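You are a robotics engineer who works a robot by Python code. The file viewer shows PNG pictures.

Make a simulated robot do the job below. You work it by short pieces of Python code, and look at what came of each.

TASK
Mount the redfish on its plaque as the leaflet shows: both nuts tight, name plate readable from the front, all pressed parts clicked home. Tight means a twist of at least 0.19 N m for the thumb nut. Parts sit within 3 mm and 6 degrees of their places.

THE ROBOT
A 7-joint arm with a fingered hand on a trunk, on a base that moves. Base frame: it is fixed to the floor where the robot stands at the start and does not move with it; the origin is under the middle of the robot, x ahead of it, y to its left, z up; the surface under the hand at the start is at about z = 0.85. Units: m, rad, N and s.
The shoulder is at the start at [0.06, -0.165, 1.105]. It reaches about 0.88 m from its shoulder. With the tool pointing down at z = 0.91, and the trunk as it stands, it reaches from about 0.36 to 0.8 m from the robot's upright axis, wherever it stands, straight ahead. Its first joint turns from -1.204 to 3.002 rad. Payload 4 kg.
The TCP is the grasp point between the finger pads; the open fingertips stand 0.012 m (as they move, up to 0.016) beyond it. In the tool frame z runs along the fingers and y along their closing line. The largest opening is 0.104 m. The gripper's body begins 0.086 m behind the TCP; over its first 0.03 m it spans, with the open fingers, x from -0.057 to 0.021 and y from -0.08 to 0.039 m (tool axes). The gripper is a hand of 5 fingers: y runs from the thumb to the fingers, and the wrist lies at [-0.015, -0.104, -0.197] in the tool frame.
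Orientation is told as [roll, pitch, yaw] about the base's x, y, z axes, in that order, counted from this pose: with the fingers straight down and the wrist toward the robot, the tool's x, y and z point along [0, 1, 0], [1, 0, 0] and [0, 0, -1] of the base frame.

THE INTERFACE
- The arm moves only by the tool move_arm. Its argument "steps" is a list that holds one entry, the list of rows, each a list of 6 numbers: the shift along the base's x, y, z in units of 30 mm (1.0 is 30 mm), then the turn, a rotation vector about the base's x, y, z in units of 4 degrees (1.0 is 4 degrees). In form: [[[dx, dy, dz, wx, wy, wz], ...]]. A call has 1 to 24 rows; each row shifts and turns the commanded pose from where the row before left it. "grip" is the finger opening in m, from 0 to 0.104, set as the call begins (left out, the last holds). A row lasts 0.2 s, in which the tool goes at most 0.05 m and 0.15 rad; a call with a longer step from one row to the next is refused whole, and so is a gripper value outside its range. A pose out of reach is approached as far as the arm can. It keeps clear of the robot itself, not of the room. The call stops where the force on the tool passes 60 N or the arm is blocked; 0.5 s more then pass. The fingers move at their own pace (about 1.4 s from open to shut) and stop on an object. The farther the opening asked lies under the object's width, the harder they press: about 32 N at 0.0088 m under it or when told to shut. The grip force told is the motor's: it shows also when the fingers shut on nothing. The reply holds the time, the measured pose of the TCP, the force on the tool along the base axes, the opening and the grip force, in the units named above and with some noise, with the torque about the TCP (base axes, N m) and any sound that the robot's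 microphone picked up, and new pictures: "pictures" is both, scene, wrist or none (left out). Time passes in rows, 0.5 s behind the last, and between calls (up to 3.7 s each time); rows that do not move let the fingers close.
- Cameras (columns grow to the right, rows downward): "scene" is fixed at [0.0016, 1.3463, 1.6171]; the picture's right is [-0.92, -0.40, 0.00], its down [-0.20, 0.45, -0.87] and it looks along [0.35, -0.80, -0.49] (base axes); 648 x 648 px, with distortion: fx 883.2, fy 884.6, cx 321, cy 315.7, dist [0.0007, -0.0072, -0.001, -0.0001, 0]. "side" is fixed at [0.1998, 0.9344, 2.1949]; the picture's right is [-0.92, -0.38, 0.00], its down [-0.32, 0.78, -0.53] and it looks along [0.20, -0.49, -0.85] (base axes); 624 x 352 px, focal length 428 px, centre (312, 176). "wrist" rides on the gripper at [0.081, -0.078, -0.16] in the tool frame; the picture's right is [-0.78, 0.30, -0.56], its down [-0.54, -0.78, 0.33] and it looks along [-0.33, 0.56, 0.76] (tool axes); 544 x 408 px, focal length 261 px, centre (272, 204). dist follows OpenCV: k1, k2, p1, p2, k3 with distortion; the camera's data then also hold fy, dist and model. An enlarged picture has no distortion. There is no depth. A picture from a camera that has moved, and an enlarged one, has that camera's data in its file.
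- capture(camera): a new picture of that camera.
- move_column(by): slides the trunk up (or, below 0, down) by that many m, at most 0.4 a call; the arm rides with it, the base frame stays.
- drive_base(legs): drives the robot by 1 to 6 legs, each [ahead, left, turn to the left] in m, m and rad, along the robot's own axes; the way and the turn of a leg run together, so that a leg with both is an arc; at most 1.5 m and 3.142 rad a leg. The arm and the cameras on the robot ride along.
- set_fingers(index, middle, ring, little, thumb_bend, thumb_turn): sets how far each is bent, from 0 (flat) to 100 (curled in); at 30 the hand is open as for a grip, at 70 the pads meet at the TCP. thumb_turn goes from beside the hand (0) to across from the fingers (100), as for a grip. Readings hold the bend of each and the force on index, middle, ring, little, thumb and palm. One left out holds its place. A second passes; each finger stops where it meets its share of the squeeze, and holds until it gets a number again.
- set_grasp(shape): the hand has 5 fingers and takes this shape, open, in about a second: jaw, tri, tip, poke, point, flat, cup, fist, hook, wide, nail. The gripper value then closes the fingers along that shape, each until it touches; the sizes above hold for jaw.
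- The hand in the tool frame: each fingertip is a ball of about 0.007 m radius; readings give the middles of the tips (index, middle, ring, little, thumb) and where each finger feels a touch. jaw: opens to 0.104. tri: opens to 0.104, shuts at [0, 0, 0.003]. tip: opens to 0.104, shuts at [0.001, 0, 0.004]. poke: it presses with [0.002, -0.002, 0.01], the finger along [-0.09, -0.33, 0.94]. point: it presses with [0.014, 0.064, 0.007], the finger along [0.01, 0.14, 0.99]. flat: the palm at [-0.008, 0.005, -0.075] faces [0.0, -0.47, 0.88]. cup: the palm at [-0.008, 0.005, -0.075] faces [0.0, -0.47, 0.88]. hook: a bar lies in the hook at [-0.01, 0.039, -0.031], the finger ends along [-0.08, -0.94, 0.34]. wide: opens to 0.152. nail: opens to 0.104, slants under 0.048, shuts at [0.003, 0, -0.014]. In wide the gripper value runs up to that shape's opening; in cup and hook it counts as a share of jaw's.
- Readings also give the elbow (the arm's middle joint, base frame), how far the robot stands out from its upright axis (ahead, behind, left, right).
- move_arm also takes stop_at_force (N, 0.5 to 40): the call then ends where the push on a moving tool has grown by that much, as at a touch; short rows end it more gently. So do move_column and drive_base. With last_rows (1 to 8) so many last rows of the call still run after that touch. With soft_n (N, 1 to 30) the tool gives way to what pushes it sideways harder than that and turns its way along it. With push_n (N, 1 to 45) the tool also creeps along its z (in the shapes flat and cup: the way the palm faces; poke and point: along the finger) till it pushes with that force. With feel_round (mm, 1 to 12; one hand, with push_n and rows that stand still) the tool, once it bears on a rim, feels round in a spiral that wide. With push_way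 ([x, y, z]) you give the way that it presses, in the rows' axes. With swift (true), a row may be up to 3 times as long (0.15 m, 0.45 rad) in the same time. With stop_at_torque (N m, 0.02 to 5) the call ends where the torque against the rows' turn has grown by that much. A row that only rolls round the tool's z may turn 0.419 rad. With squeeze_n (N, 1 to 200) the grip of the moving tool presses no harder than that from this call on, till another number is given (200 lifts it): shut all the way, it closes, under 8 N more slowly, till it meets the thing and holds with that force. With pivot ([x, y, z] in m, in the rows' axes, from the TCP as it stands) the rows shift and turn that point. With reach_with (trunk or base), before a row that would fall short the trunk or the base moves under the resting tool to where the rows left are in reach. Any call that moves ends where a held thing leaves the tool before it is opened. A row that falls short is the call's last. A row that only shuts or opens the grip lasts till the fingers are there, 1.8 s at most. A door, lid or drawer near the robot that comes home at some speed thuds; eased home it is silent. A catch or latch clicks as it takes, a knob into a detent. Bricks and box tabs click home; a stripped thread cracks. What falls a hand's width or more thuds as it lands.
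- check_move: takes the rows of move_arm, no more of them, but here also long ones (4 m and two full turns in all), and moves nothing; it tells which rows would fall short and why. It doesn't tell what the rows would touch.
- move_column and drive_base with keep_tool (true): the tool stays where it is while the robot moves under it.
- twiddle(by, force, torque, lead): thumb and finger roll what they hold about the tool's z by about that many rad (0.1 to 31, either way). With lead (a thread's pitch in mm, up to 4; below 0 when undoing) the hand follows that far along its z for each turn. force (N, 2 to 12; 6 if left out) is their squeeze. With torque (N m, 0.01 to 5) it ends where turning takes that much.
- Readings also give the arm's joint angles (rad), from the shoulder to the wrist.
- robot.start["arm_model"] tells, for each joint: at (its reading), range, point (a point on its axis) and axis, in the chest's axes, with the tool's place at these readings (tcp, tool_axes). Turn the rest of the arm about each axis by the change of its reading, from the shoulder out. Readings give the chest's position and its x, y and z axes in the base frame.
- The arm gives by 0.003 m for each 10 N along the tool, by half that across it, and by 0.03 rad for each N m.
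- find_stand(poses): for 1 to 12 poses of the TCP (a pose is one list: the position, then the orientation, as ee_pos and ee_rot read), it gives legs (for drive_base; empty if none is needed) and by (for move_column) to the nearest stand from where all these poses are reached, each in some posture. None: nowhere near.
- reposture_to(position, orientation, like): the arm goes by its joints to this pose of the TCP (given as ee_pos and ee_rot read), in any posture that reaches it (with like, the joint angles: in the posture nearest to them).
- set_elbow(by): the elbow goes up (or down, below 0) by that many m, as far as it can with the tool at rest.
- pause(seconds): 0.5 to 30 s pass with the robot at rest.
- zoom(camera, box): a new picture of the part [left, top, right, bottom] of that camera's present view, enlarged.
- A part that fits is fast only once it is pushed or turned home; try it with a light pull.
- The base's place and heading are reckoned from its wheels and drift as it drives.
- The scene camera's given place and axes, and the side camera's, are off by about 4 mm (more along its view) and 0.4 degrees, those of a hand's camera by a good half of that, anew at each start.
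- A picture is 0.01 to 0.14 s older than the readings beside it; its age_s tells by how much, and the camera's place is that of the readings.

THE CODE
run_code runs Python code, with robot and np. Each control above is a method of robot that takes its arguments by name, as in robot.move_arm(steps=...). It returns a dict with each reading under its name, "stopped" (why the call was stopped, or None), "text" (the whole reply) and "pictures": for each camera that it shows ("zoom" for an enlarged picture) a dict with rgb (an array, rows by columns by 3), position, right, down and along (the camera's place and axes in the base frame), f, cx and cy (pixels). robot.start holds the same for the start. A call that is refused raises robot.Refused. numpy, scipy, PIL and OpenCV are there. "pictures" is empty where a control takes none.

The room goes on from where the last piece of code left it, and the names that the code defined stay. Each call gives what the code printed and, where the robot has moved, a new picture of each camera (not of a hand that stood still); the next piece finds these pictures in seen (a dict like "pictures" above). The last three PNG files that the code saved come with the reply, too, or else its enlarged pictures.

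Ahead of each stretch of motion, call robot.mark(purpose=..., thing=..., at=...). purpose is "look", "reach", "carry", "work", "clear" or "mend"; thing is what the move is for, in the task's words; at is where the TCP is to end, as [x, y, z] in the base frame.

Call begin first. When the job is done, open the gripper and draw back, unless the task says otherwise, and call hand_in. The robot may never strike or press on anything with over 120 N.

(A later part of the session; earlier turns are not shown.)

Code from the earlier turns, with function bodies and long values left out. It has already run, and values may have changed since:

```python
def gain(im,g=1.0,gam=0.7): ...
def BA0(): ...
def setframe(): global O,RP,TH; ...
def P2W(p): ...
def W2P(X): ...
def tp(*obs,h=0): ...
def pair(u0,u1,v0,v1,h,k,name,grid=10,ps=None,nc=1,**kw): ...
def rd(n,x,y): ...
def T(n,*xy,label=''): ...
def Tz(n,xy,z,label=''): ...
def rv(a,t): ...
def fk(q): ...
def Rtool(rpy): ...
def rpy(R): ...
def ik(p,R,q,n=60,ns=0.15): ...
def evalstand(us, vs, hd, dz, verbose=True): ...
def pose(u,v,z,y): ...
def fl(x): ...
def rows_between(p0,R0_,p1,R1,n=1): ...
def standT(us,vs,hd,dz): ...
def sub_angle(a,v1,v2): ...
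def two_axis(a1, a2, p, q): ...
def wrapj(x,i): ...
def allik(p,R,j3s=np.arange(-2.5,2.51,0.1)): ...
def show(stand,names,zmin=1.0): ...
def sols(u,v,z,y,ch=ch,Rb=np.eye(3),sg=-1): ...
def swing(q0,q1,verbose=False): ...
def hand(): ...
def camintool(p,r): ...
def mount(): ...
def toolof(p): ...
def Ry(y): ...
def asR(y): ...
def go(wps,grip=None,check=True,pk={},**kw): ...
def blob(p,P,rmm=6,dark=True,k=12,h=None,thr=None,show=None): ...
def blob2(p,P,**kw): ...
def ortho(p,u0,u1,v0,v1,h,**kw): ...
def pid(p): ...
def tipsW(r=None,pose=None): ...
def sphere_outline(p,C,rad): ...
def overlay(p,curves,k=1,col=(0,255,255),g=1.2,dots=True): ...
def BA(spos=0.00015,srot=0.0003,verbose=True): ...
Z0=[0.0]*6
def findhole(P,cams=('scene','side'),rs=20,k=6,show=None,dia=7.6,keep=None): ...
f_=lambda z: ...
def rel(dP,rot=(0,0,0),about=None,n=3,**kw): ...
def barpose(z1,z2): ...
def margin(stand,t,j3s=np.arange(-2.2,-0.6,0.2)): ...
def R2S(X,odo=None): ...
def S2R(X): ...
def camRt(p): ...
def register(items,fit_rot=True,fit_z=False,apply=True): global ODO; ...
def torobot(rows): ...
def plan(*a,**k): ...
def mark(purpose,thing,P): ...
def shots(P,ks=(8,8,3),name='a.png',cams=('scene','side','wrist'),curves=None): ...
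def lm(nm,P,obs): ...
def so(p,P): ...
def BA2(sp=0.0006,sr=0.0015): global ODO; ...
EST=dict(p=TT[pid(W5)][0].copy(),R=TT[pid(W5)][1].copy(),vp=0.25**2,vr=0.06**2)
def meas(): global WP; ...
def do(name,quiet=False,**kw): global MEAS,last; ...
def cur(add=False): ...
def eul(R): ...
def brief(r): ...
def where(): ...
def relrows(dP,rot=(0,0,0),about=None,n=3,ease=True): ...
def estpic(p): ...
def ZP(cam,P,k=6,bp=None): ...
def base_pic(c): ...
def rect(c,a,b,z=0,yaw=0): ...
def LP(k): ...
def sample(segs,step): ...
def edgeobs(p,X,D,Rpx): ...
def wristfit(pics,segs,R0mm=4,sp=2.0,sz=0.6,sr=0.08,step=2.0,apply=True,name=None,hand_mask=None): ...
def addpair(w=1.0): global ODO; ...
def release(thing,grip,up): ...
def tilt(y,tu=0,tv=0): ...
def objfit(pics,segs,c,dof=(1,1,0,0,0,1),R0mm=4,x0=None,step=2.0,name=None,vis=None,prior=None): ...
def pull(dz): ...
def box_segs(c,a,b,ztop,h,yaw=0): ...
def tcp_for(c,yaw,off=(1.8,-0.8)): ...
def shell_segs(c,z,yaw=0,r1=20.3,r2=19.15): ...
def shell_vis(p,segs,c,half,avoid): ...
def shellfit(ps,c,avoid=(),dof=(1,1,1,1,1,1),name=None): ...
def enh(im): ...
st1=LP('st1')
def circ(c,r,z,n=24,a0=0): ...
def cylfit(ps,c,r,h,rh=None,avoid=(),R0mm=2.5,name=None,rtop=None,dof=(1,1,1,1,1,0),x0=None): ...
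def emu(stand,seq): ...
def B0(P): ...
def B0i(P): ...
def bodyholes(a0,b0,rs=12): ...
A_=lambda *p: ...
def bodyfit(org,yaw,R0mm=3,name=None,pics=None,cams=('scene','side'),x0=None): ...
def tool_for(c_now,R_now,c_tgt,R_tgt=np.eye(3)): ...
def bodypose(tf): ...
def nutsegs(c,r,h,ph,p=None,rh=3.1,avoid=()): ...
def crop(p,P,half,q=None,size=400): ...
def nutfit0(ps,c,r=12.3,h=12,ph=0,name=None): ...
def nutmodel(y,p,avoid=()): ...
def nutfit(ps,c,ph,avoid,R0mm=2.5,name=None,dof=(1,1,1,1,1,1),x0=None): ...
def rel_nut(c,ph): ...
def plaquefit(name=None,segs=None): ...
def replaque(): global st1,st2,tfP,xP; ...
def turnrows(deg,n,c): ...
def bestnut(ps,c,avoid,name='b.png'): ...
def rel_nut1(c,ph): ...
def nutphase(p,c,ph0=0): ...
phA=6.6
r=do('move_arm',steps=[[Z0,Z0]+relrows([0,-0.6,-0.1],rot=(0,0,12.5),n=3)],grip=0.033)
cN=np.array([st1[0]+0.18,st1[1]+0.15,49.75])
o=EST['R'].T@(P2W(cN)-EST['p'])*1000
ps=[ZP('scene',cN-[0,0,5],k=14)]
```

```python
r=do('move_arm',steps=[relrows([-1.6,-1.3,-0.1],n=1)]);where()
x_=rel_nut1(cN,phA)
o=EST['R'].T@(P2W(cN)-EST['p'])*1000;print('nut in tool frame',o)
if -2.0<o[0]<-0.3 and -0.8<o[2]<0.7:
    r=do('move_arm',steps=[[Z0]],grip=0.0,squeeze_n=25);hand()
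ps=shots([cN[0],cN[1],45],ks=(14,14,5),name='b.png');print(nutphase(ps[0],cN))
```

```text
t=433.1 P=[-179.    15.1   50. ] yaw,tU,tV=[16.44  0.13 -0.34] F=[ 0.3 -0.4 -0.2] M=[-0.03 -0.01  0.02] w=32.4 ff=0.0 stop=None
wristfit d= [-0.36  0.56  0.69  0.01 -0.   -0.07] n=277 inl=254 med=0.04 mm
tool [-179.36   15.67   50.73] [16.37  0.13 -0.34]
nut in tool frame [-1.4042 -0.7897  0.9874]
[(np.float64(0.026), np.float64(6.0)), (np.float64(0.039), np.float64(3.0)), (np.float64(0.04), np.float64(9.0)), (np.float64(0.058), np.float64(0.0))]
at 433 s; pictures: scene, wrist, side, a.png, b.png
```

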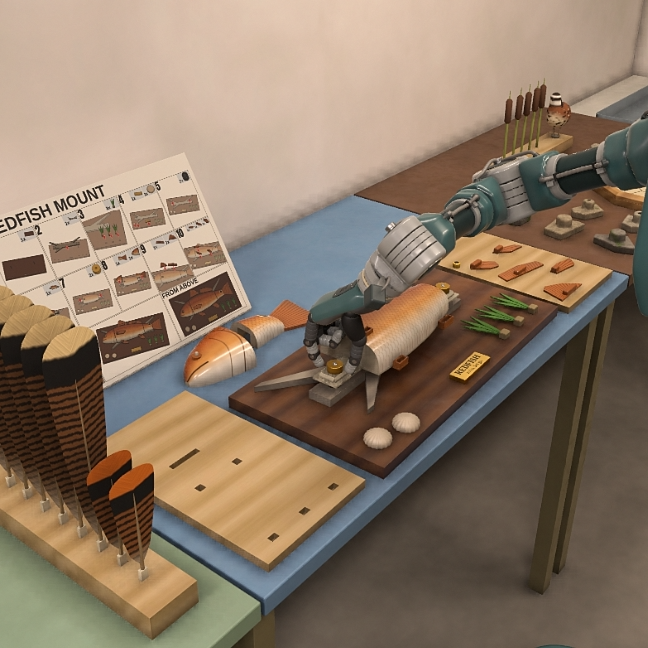

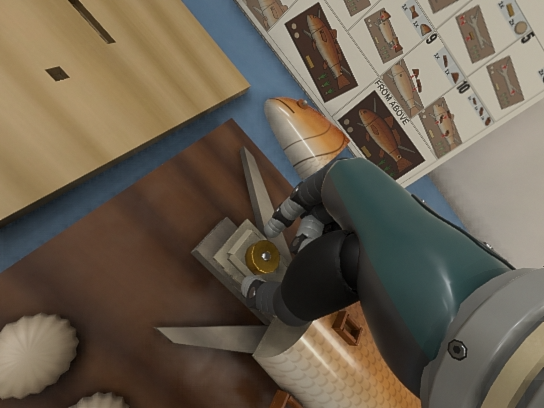

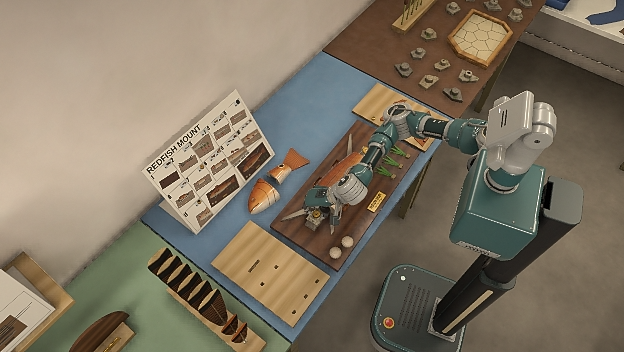

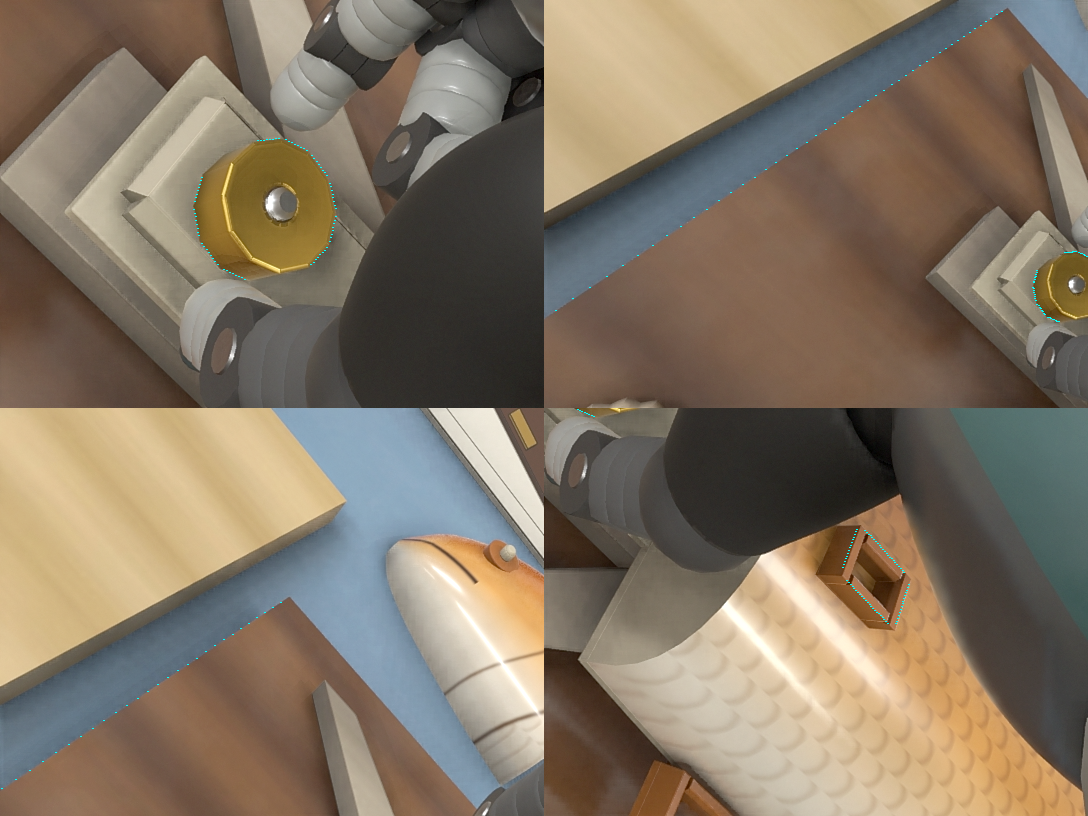

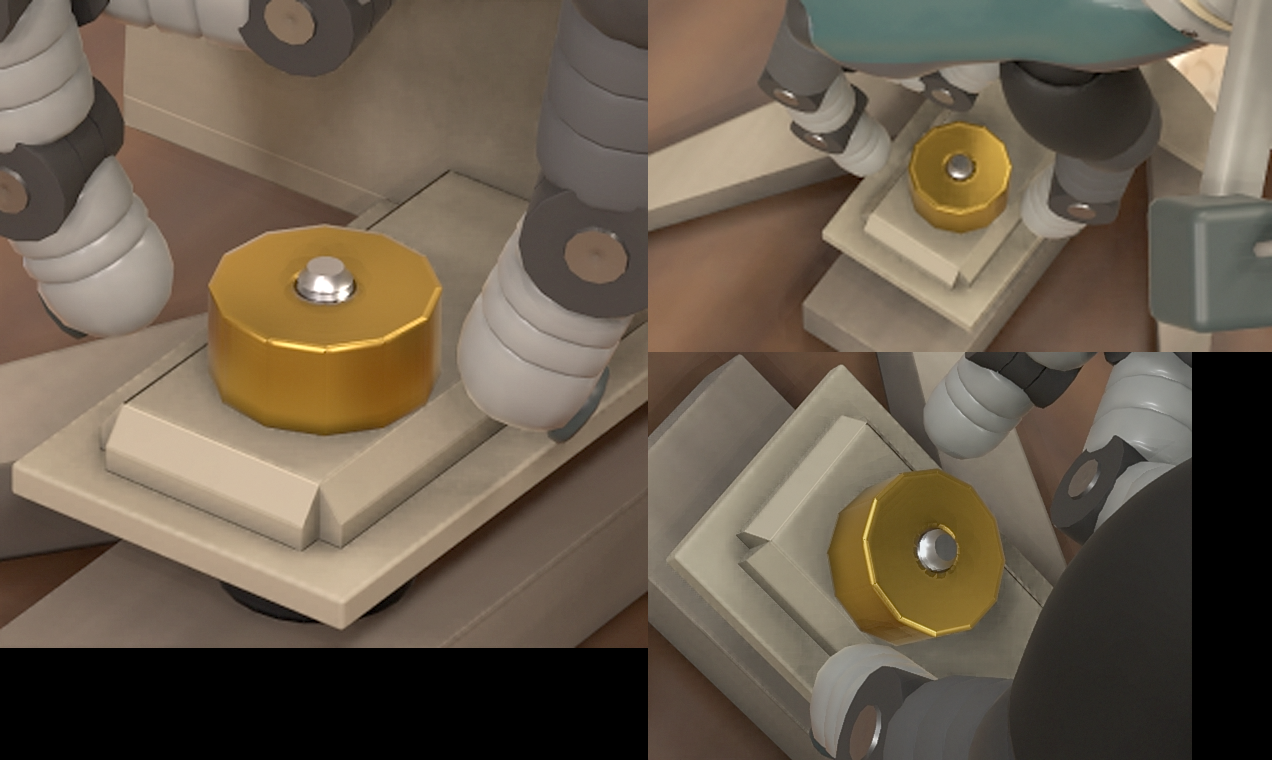

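```python
r=do('move_arm',steps=[relrows([0.1,-0.2,-1.0],n=1)]);where()
x_=rel_nut1(cN,phA)
o=EST['R'].T@(P2W(cN)-EST['p'])*1000;print('nut in tool frame',o)
if -2.2<o[0]<-0.2 and -0.9<o[2]<0.7:
    r=do('move_arm',steps=[[Z0]],grip=0.0,squeeze_n=25);hand()
ps=shots([cN[0],cN[1],45],ks=(14,14,5),name='b.png');print(nutphase(ps[0],cN))
```

```text
t=434.0 P=[-179.3   15.3   49.7] yaw,tU,tV=[16.39  0.14 -0.31] F=[ 0.1 -0.4 -0.6] M=[-0.02  0.01 -0.03] w=32.4 ff=0.2 stop=None
wristfit d= [-0.31 -0.3  -0.32  0.01 -0.02 -0.05] n=275 inl=259 med=0.05 mm
tool [-179.63   14.99   49.37] [16.33  0.15 -0.33]
nut in tool frame [-1.8723 -0.2118 -0.3669]
t=435.5 P=[-183.5   13.9   50.4] yaw,tU,tV=[16.61  0.34 -0.07] F=[-6.2  0.7  1.3] M=[0.11 0.02 0.07] w=13.2 ff=25.1 stop=None
   > mean force: [0.5, 1.47, 0.95]
   > touch: [[-0.0021, 0.0104, 0.006], -, -, -, [0.0035, -0.0091, 0.002]]
bend [69.0, 97.0, 99.0, 100.0, 65.0, 100.0] forces [19.5, 0.0, 0.1, 0.0, 19.2, 0.1] 
tips [[1.1, 10.3, 3.5], [-8.0, -3.0, -53.1], [-25.5, -6.3, -60.8], [-36.1, -8.0, -67.6], [5.7, -11.7, 0.8]] 
q [1.049, 0.38, -1.44, 1.89, 0.447, -1.531, 1.381] elbow [0.2727, -0.0056, 1.0988] chest [-0.0614, 0.2715, 1.2602]
[(np.float64(0.082), np.float64(9.0)), (np.float64(0.093), np.float64(0.0)), (np.float64(0.101), np.float64(6.0)), (np.float64(0.101), np.float64(12.0))]
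at 436 s; pictures: scene, wrist, side, a.png, b.png
```

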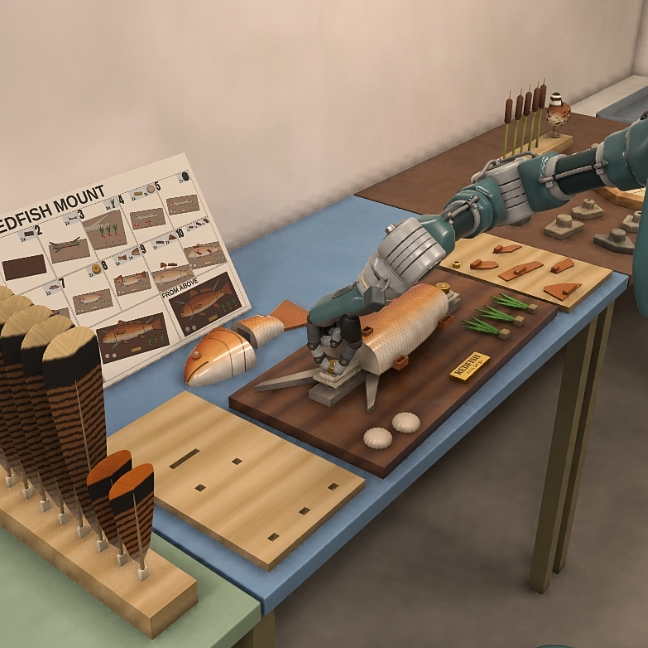

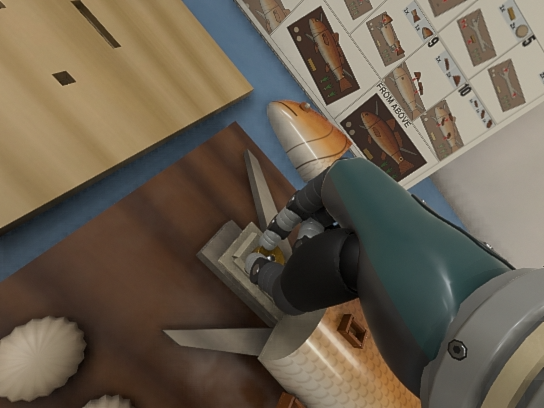

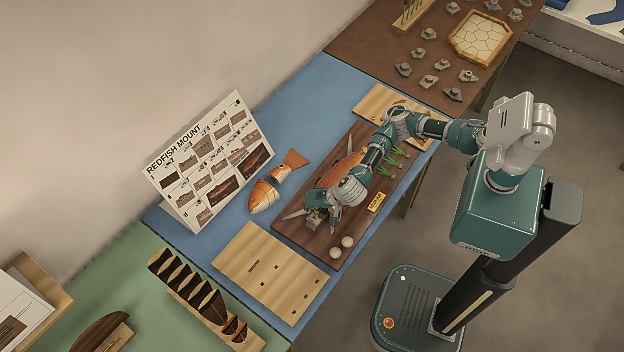

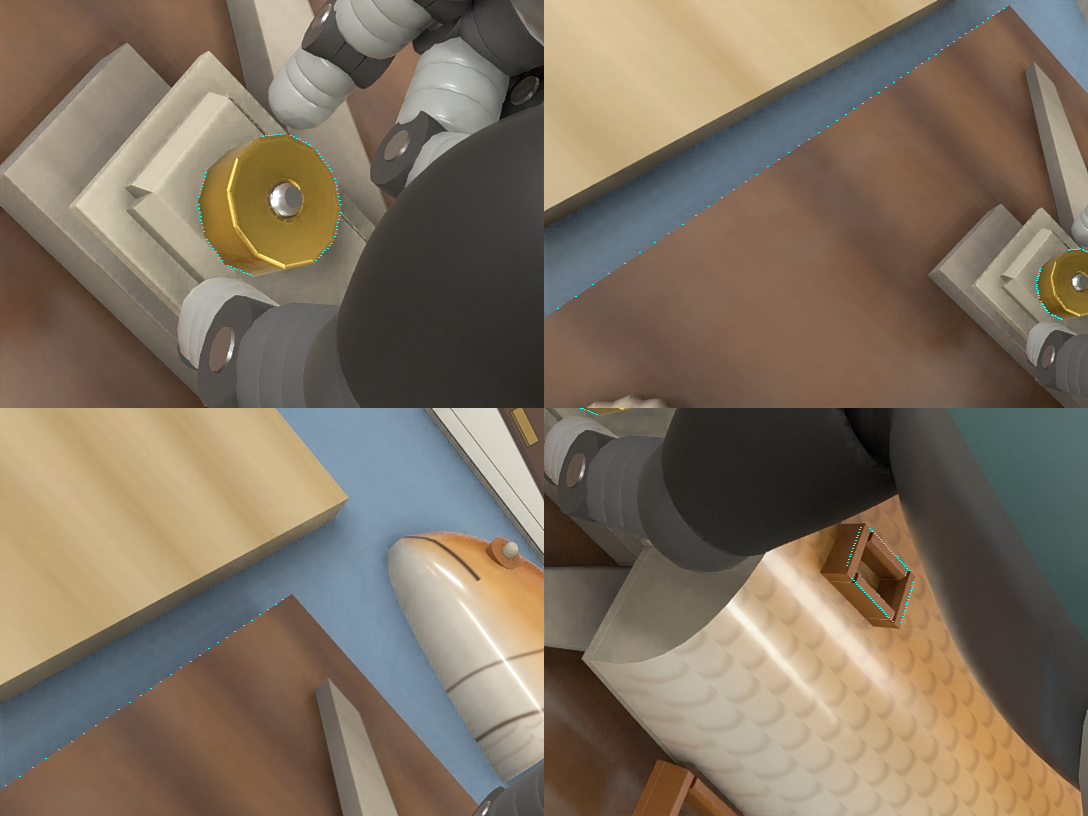

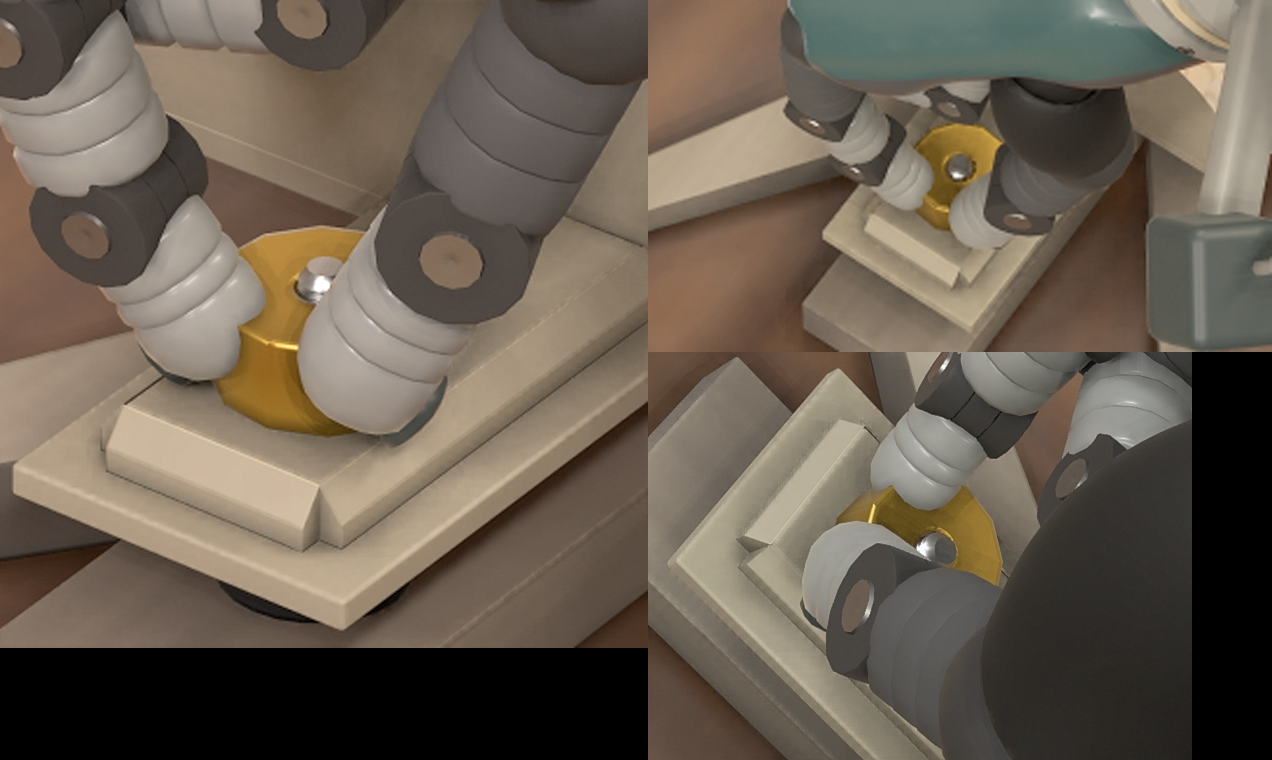

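```python
r=do('move_arm',steps=[[Z0,Z0,Z0]+relrows([1.4,0.5,0.8],rot=(0,0,4.4),n=2)],grip=0.033);where();hand()
replaque();cN=np.array([st1[0]+0.18,st1[1]+0.15,49.75])
x_=rel_nut1(cN,phA)
o=EST['R'].T@(P2W(cN)-EST['p'])*1000;print('nut in tool frame',o)
ps=shots([cN[0],cN[1],45],ks=(14,14,5),name='b.png');print(nutphase(ps[0],cN))
x,top,bot=nutfit(ps[:1],cN,6.6,avoid=(110,-70),dof=(1,1,0,0,0,1))
```

```text
t=438.1 P=[-177.3   14.1   50.2] yaw,tU,tV=[21.11  0.29 -0.1 ] F=[-0.3 -0.6 -0.3] M=[-0.01 -0.02 -0.02] w=32.5 ff=0.1 stop=None
bend [57.0, 93.0, 95.0, 96.0, 57.0, 100.0] forces [0.0, 0.0, 0.0, 0.0, 0.0, 0.0] 
tips [[-0.1, 22.8, 4.3], [-9.7, -4.7, -46.6], [-24.0, -7.5, -56.2], [-36.0, -7.3, -62.5], [0.1, -23.5, 2.9]] 
q [1.052, 0.415, -1.442, 1.908, 0.464, -1.468, 1.312] elbow [0.27, -0.0146, 1.1054] chest [-0.0615, 0.2692, 1.2605]
objfit [ 0.56 -2.51  0.    0.    0.    0.8 ] ['scene n=40 inl=40 med=0.05', 'scene n=45 inl=45 med=0.02', 'scene n=56 inl=56 med=0.02', 'scene n=47 inl=47 med=0.06', 'scene n=35 inl=34 med=0.08', 'side n=68 inl=68 med=0.00', 'side n=61 inl=58 med=0.01', 'side n=74 inl=63 med=0.01', 'side n=36 inl=36 med=0.01', 'side n=75 inl=65 med=0.19']
studs [-177.9508   15.1664   52.3328] [143.4032  19.6995  52.334 ]
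wristfit d= [-0.68  0.78 -0.8   0.01 -0.03 -0.12] n=273 inl=254 med=0.03 mm
tool [-178.     14.92   49.39] [20.98  0.29 -0.13]
nut in tool frame [-0.3589  0.2903 -0.3547]
[(np.float64(0.014), np.float64(9.0)), (np.float64(0.031), np.float64(6.0)), (np.float64(0.033), np.float64(12.0)), (np.float64(0.057), np.float64(15.0))]
objfit [0.02 0.01 0.   0.   0.   3.12] ['scene n=117 inl=109 med=0.05']
top [-177.75   15.33   49.75] bottom [-177.75   15.33   38.9 ]
at 438 s; pictures: scene, wrist, side, a.png, b.png
```

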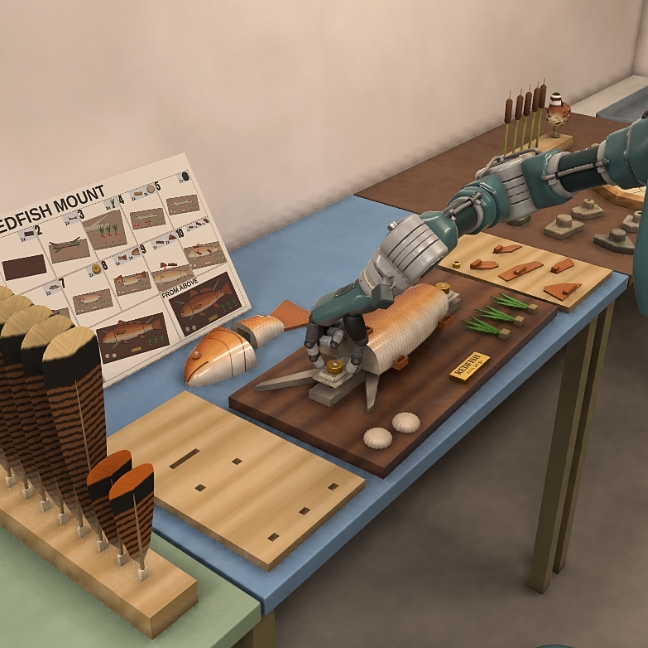

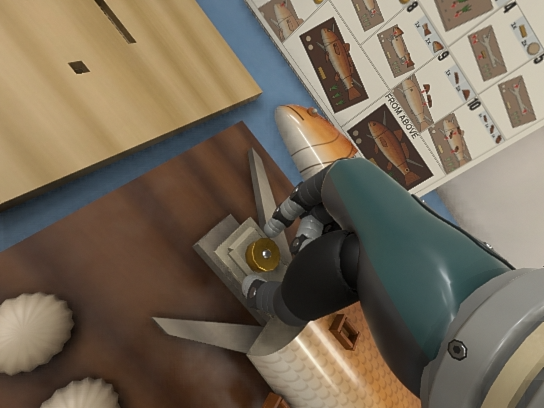

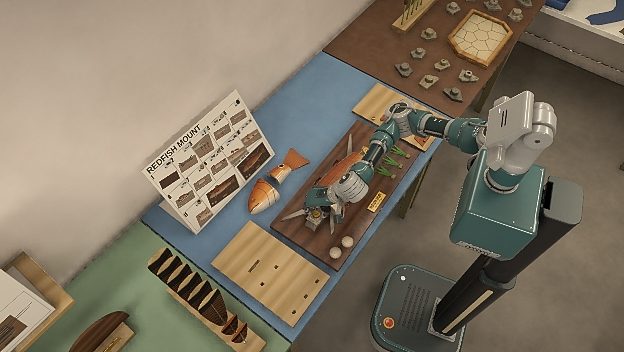

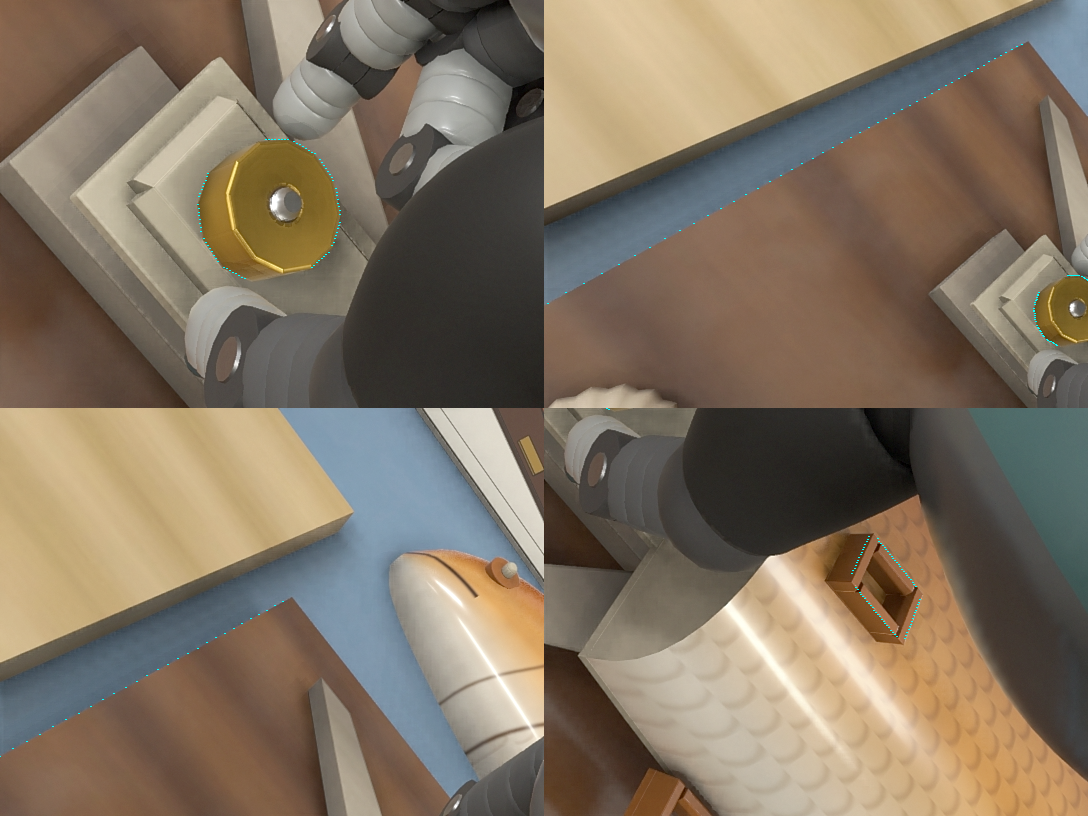

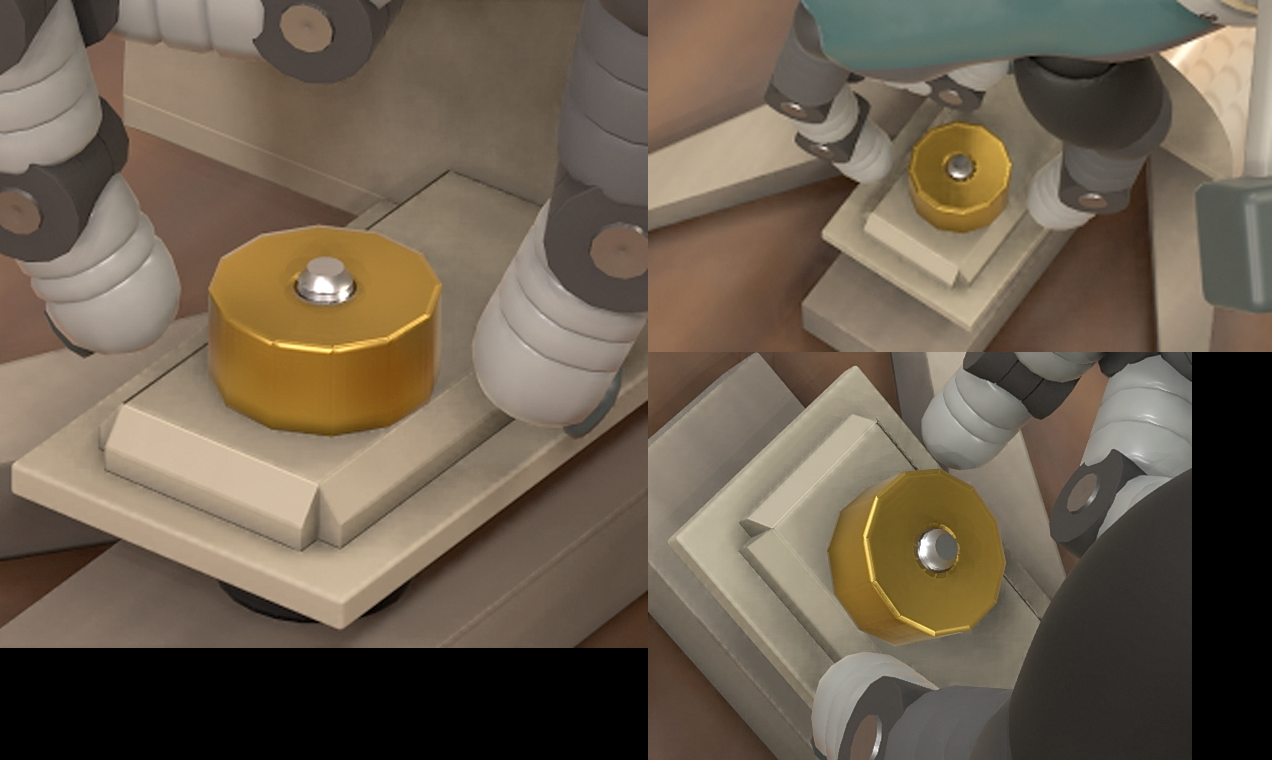

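```python
phA=9.7
r=do('move_arm',steps=[relrows([0.0,0.1,1.0],n=1)]);where()
x_=rel_nut1(cN,phA)
o=EST['R'].T@(P2W(cN)-EST['p'])*1000;print('nut in tool frame',o)
if -1.2<o[0]<0.5 and 0.1<o[2]<1.0:
    r=do('move_arm',steps=[[Z0]],grip=0.0,squeeze_n=21);hand()
ps=shots([cN[0],cN[1],45],ks=(14,14,5),name='b.png');print(nutphase(ps[0],cN))
```

```text
t=438.7 P=[-177.9   15.    50.5] yaw,tU,tV=[20.99  0.29 -0.12] F=[-0.3 -0.3 -0.7] M=[0.01 0.02 0.01] w=32.5 ff=0.1 stop=None
wristfit d= [ 0.18 -0.34  0.74  0.01 -0.02 -0.07] n=276 inl=256 med=0.04 mm
tool [-177.71   14.62   51.27] [20.92  0.29 -0.15]
nut in tool frame [-0.1872  0.6608  1.5282]
[(np.float64(0.014), np.float64(9.0)), (np.float64(0.033), np.float64(6.0)), (np.float64(0.035), np.float64(12.0)), (np.float64(0.053), np.float64(15.0))]
at 439 s; pictures: scene, wrist, side, a.png, b.png
```

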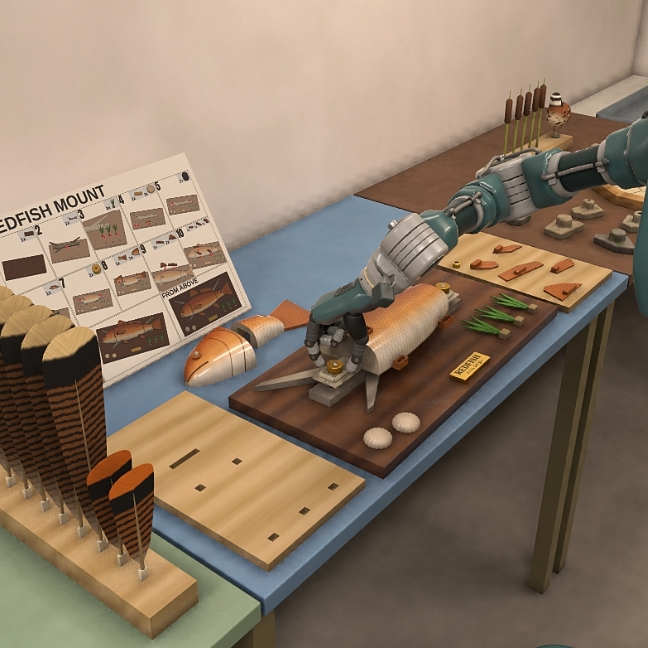

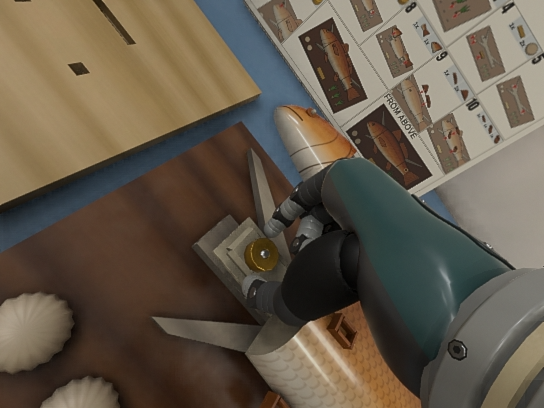

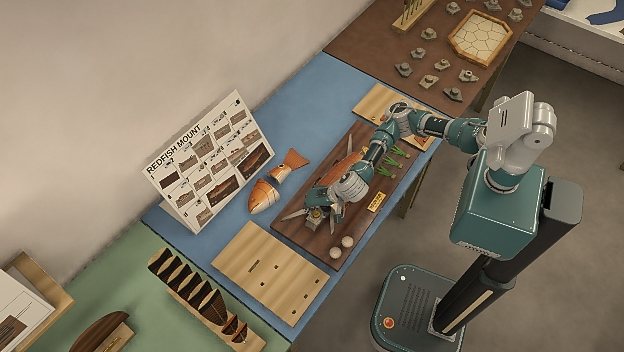

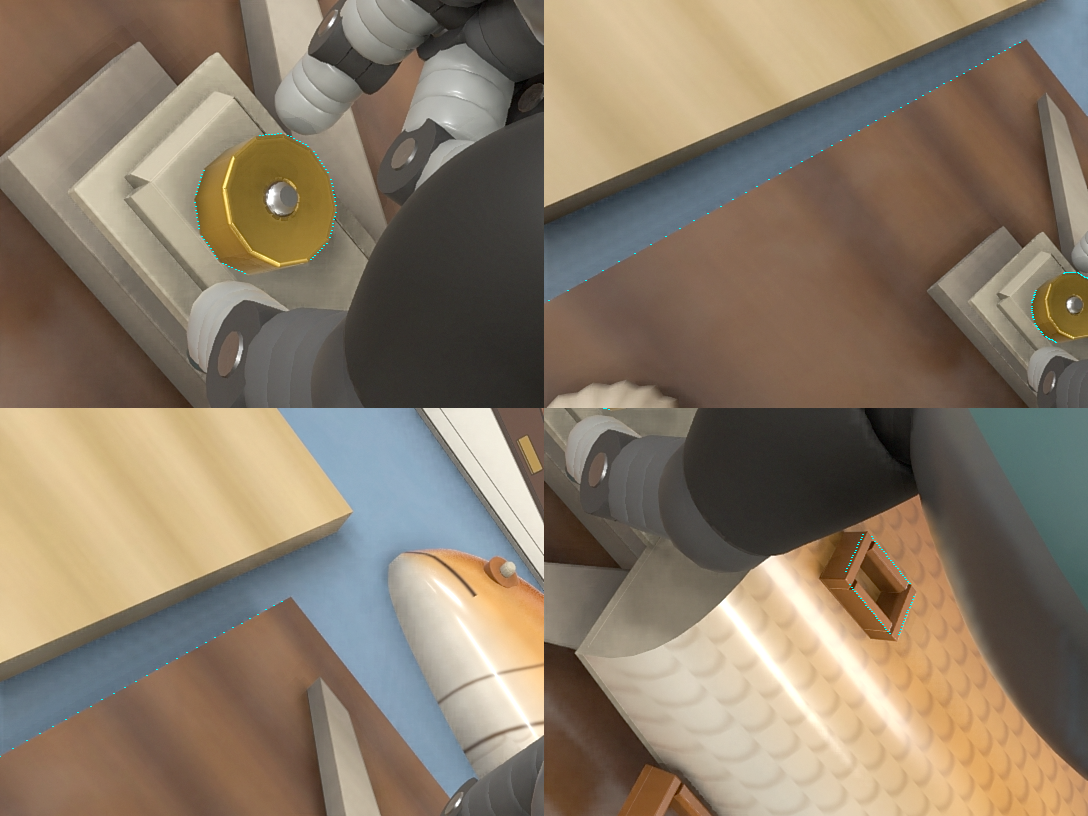

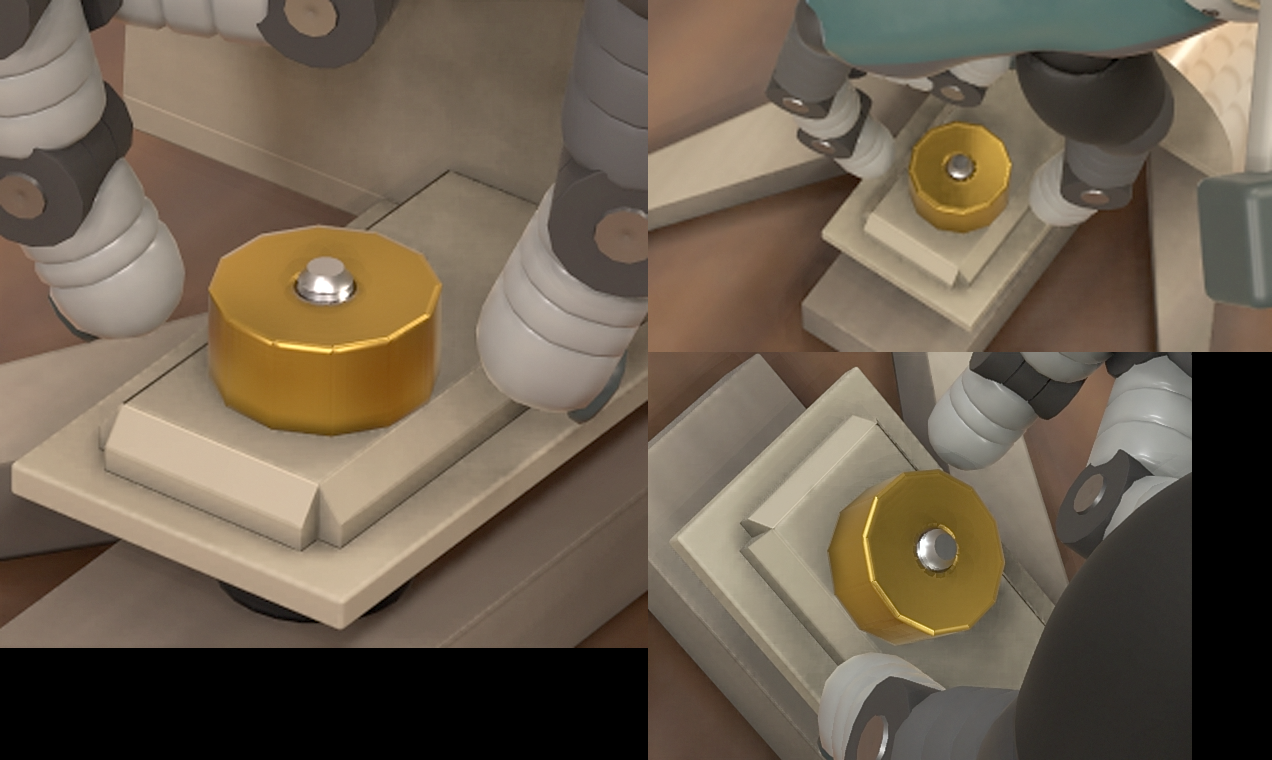

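```python
r=do('move_arm',steps=[relrows([-0.1,0.3,-0.7],n=1)]);where()
x_=rel_nut1(cN,phA)
o=EST['R'].T@(P2W(cN)-EST['p'])*1000;print('nut in tool frame',o)
if -1.2<o[0]<0.6 and -0.1<o[2]<1.05:
    r=do('move_arm',steps=[[Z0]],grip=0.0,squeeze_n=21);hand()
ps=shots([cN[0],cN[1],45],ks=(14,14,5),name='a.png');print(nutphase(ps[0],cN))
```

```text
t=439.1 P=[-177.8   14.9   50.7] yaw,tU,tV=[20.95  0.28 -0.13] F=[-0.5 -0.4 -0.3] M=[ 0.01  0.02 -0.01] w=32.5 ff=0.0 stop=None
wristfit d= [-0.35  0.06  0.39  0.01 -0.02 -0.05] n=276 inl=257 med=0.04 mm
tool [-178.14   15.     51.06] [20.9   0.29 -0.16]
nut in tool frame [-0.4545  0.1558  1.3077]
[(np.float64(0.014), np.float64(9.0)), (np.float64(0.031), np.float64(6.0)), (np.float64(0.035), np.float64(12.0)), (np.float64(0.057), np.float64(15.0))]
at 439 s; pictures: scene, wrist, side, a.png
```

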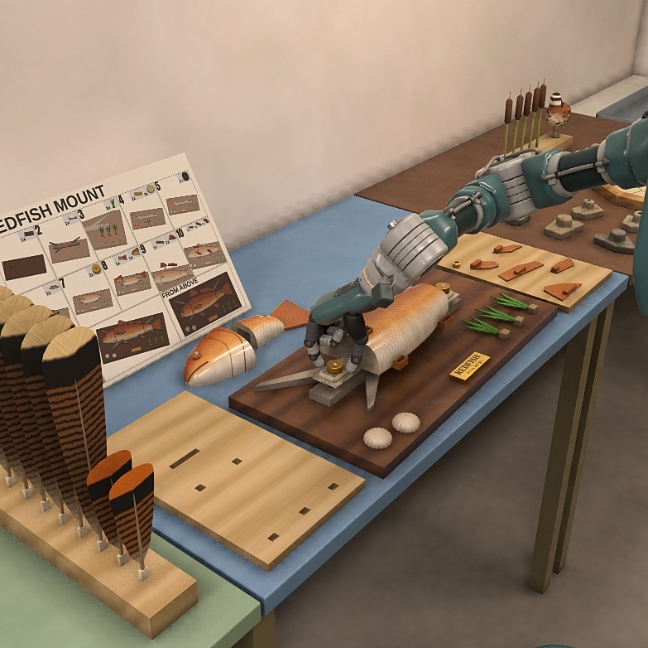

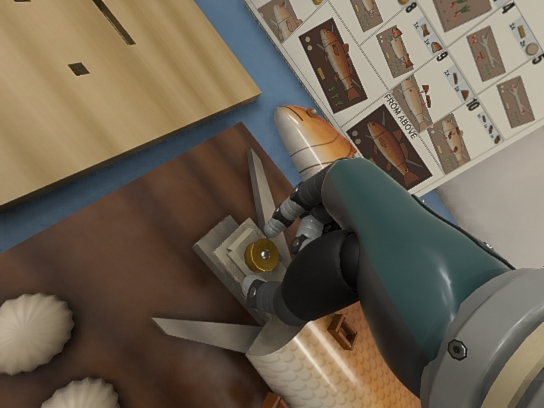

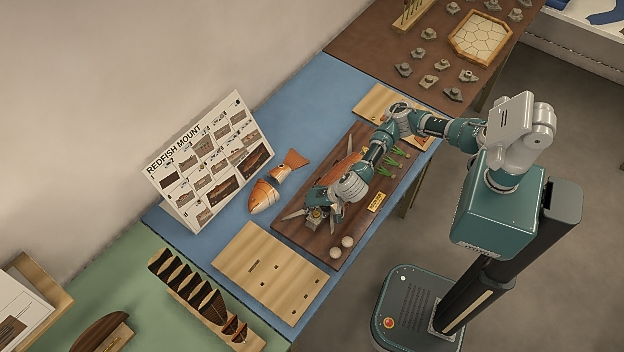

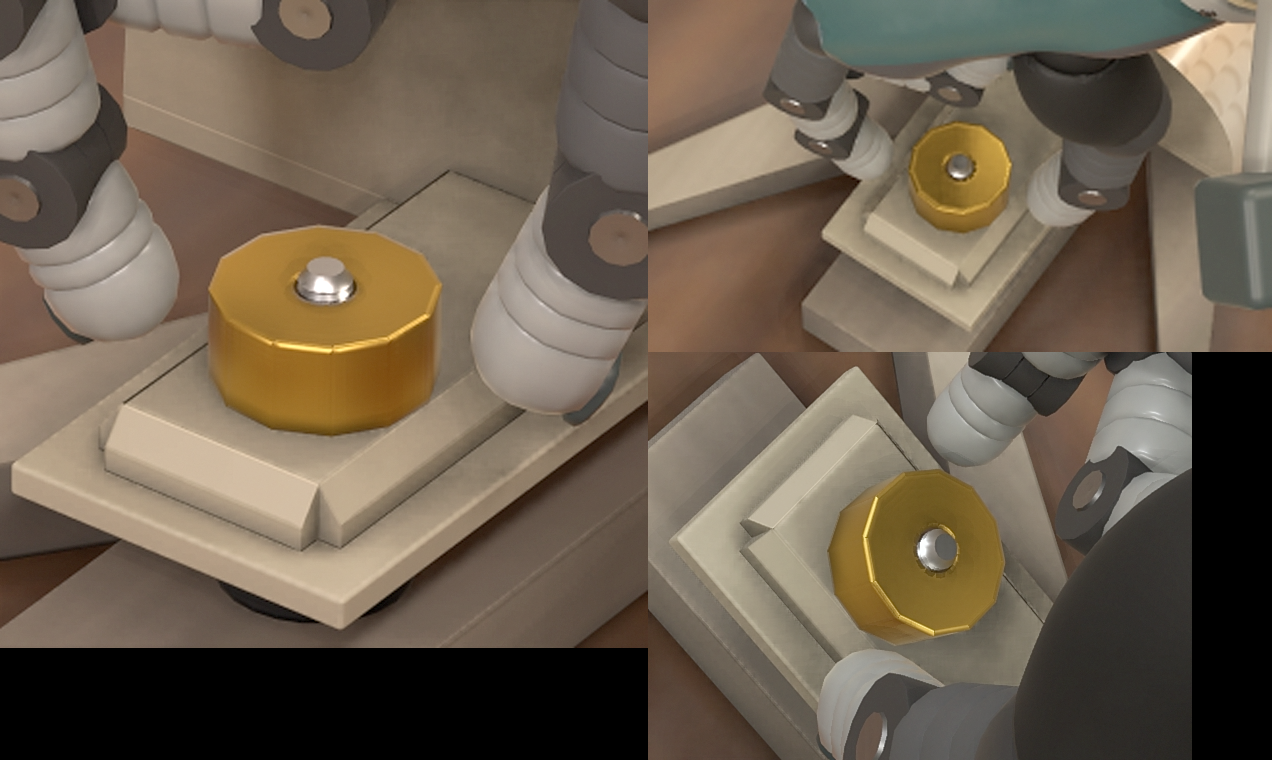

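```python
r=do('move_arm',steps=[relrows([0.1,0.0,-0.5],n=1)]);where()
x_=rel_nut1(cN,phA)
o=EST['R'].T@(P2W(cN)-EST['p'])*1000;print('nut in tool frame',o)
if -1.3<o[0]<0.7 and -0.4<o[2]<1.2:
    r=do('move_arm',steps=[[Z0]],grip=0.0,squeeze_n=21);hand()
ps=shots([cN[0],cN[1],45],ks=(14,14,5),name='a.png');print(nutphase(ps[0],cN))
```

```text
t=439.6 P=[-177.9   14.9   50.4] yaw,tU,tV=[20.92  0.29 -0.16] F=[-0.1  0.1  0.3] M=[ 0.    0.   -0.01] w=32.5 ff=0.1 stop=None
wristfit d= [-0.2   0.68 -0.55  0.01 -0.01 -0.05] n=260 inl=258 med=0.04 mm
tool [-178.12   15.63   49.88] [20.87  0.3  -0.17]
nut in tool frame [-0.212  -0.4124  0.1325]
t=440.9 P=[-178.1   15.5   50. ] yaw,tU,tV=[20.91  0.3  -0.16] F=[-0.2  2.2  1. ] M=[-0.03  0.02  0.02] w=12.7 ff=21.2 stop=None
   > mean force: [0.52, 0.22, 1.07]
   > touch: [[0.0014, 0.0111, 0.0038], -, -, -, [-0.0027, -0.0118, 0.0017]]
bend [67.0, 96.0, 98.0, 99.0, 64.0, 100.0] forces [19.4, 0.0, 0.1, 0.0, 18.4, 0.1] 
tips [[1.1, 10.5, 2.9], [-8.7, -4.4, -51.9], [-25.5, -6.8, -60.0], [-34.9, -7.9, -64.5], [-3.8, -13.4, 1.8]] 
q [1.052, 0.415, -1.44, 1.908, 0.464, -1.47, 1.311] elbow [0.27, -0.0161, 1.1049] chest [-0.0613, 0.2693, 1.2605]
[(np.float64(0.019), np.float64(9.0)), (np.float64(0.037), np.float64(6.0)), (np.float64(0.04), np.float64(12.0)), (np.float64(0.064), np.float64(15.0))]
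at 441 s; pictures: scene, wrist, side, a.png
```

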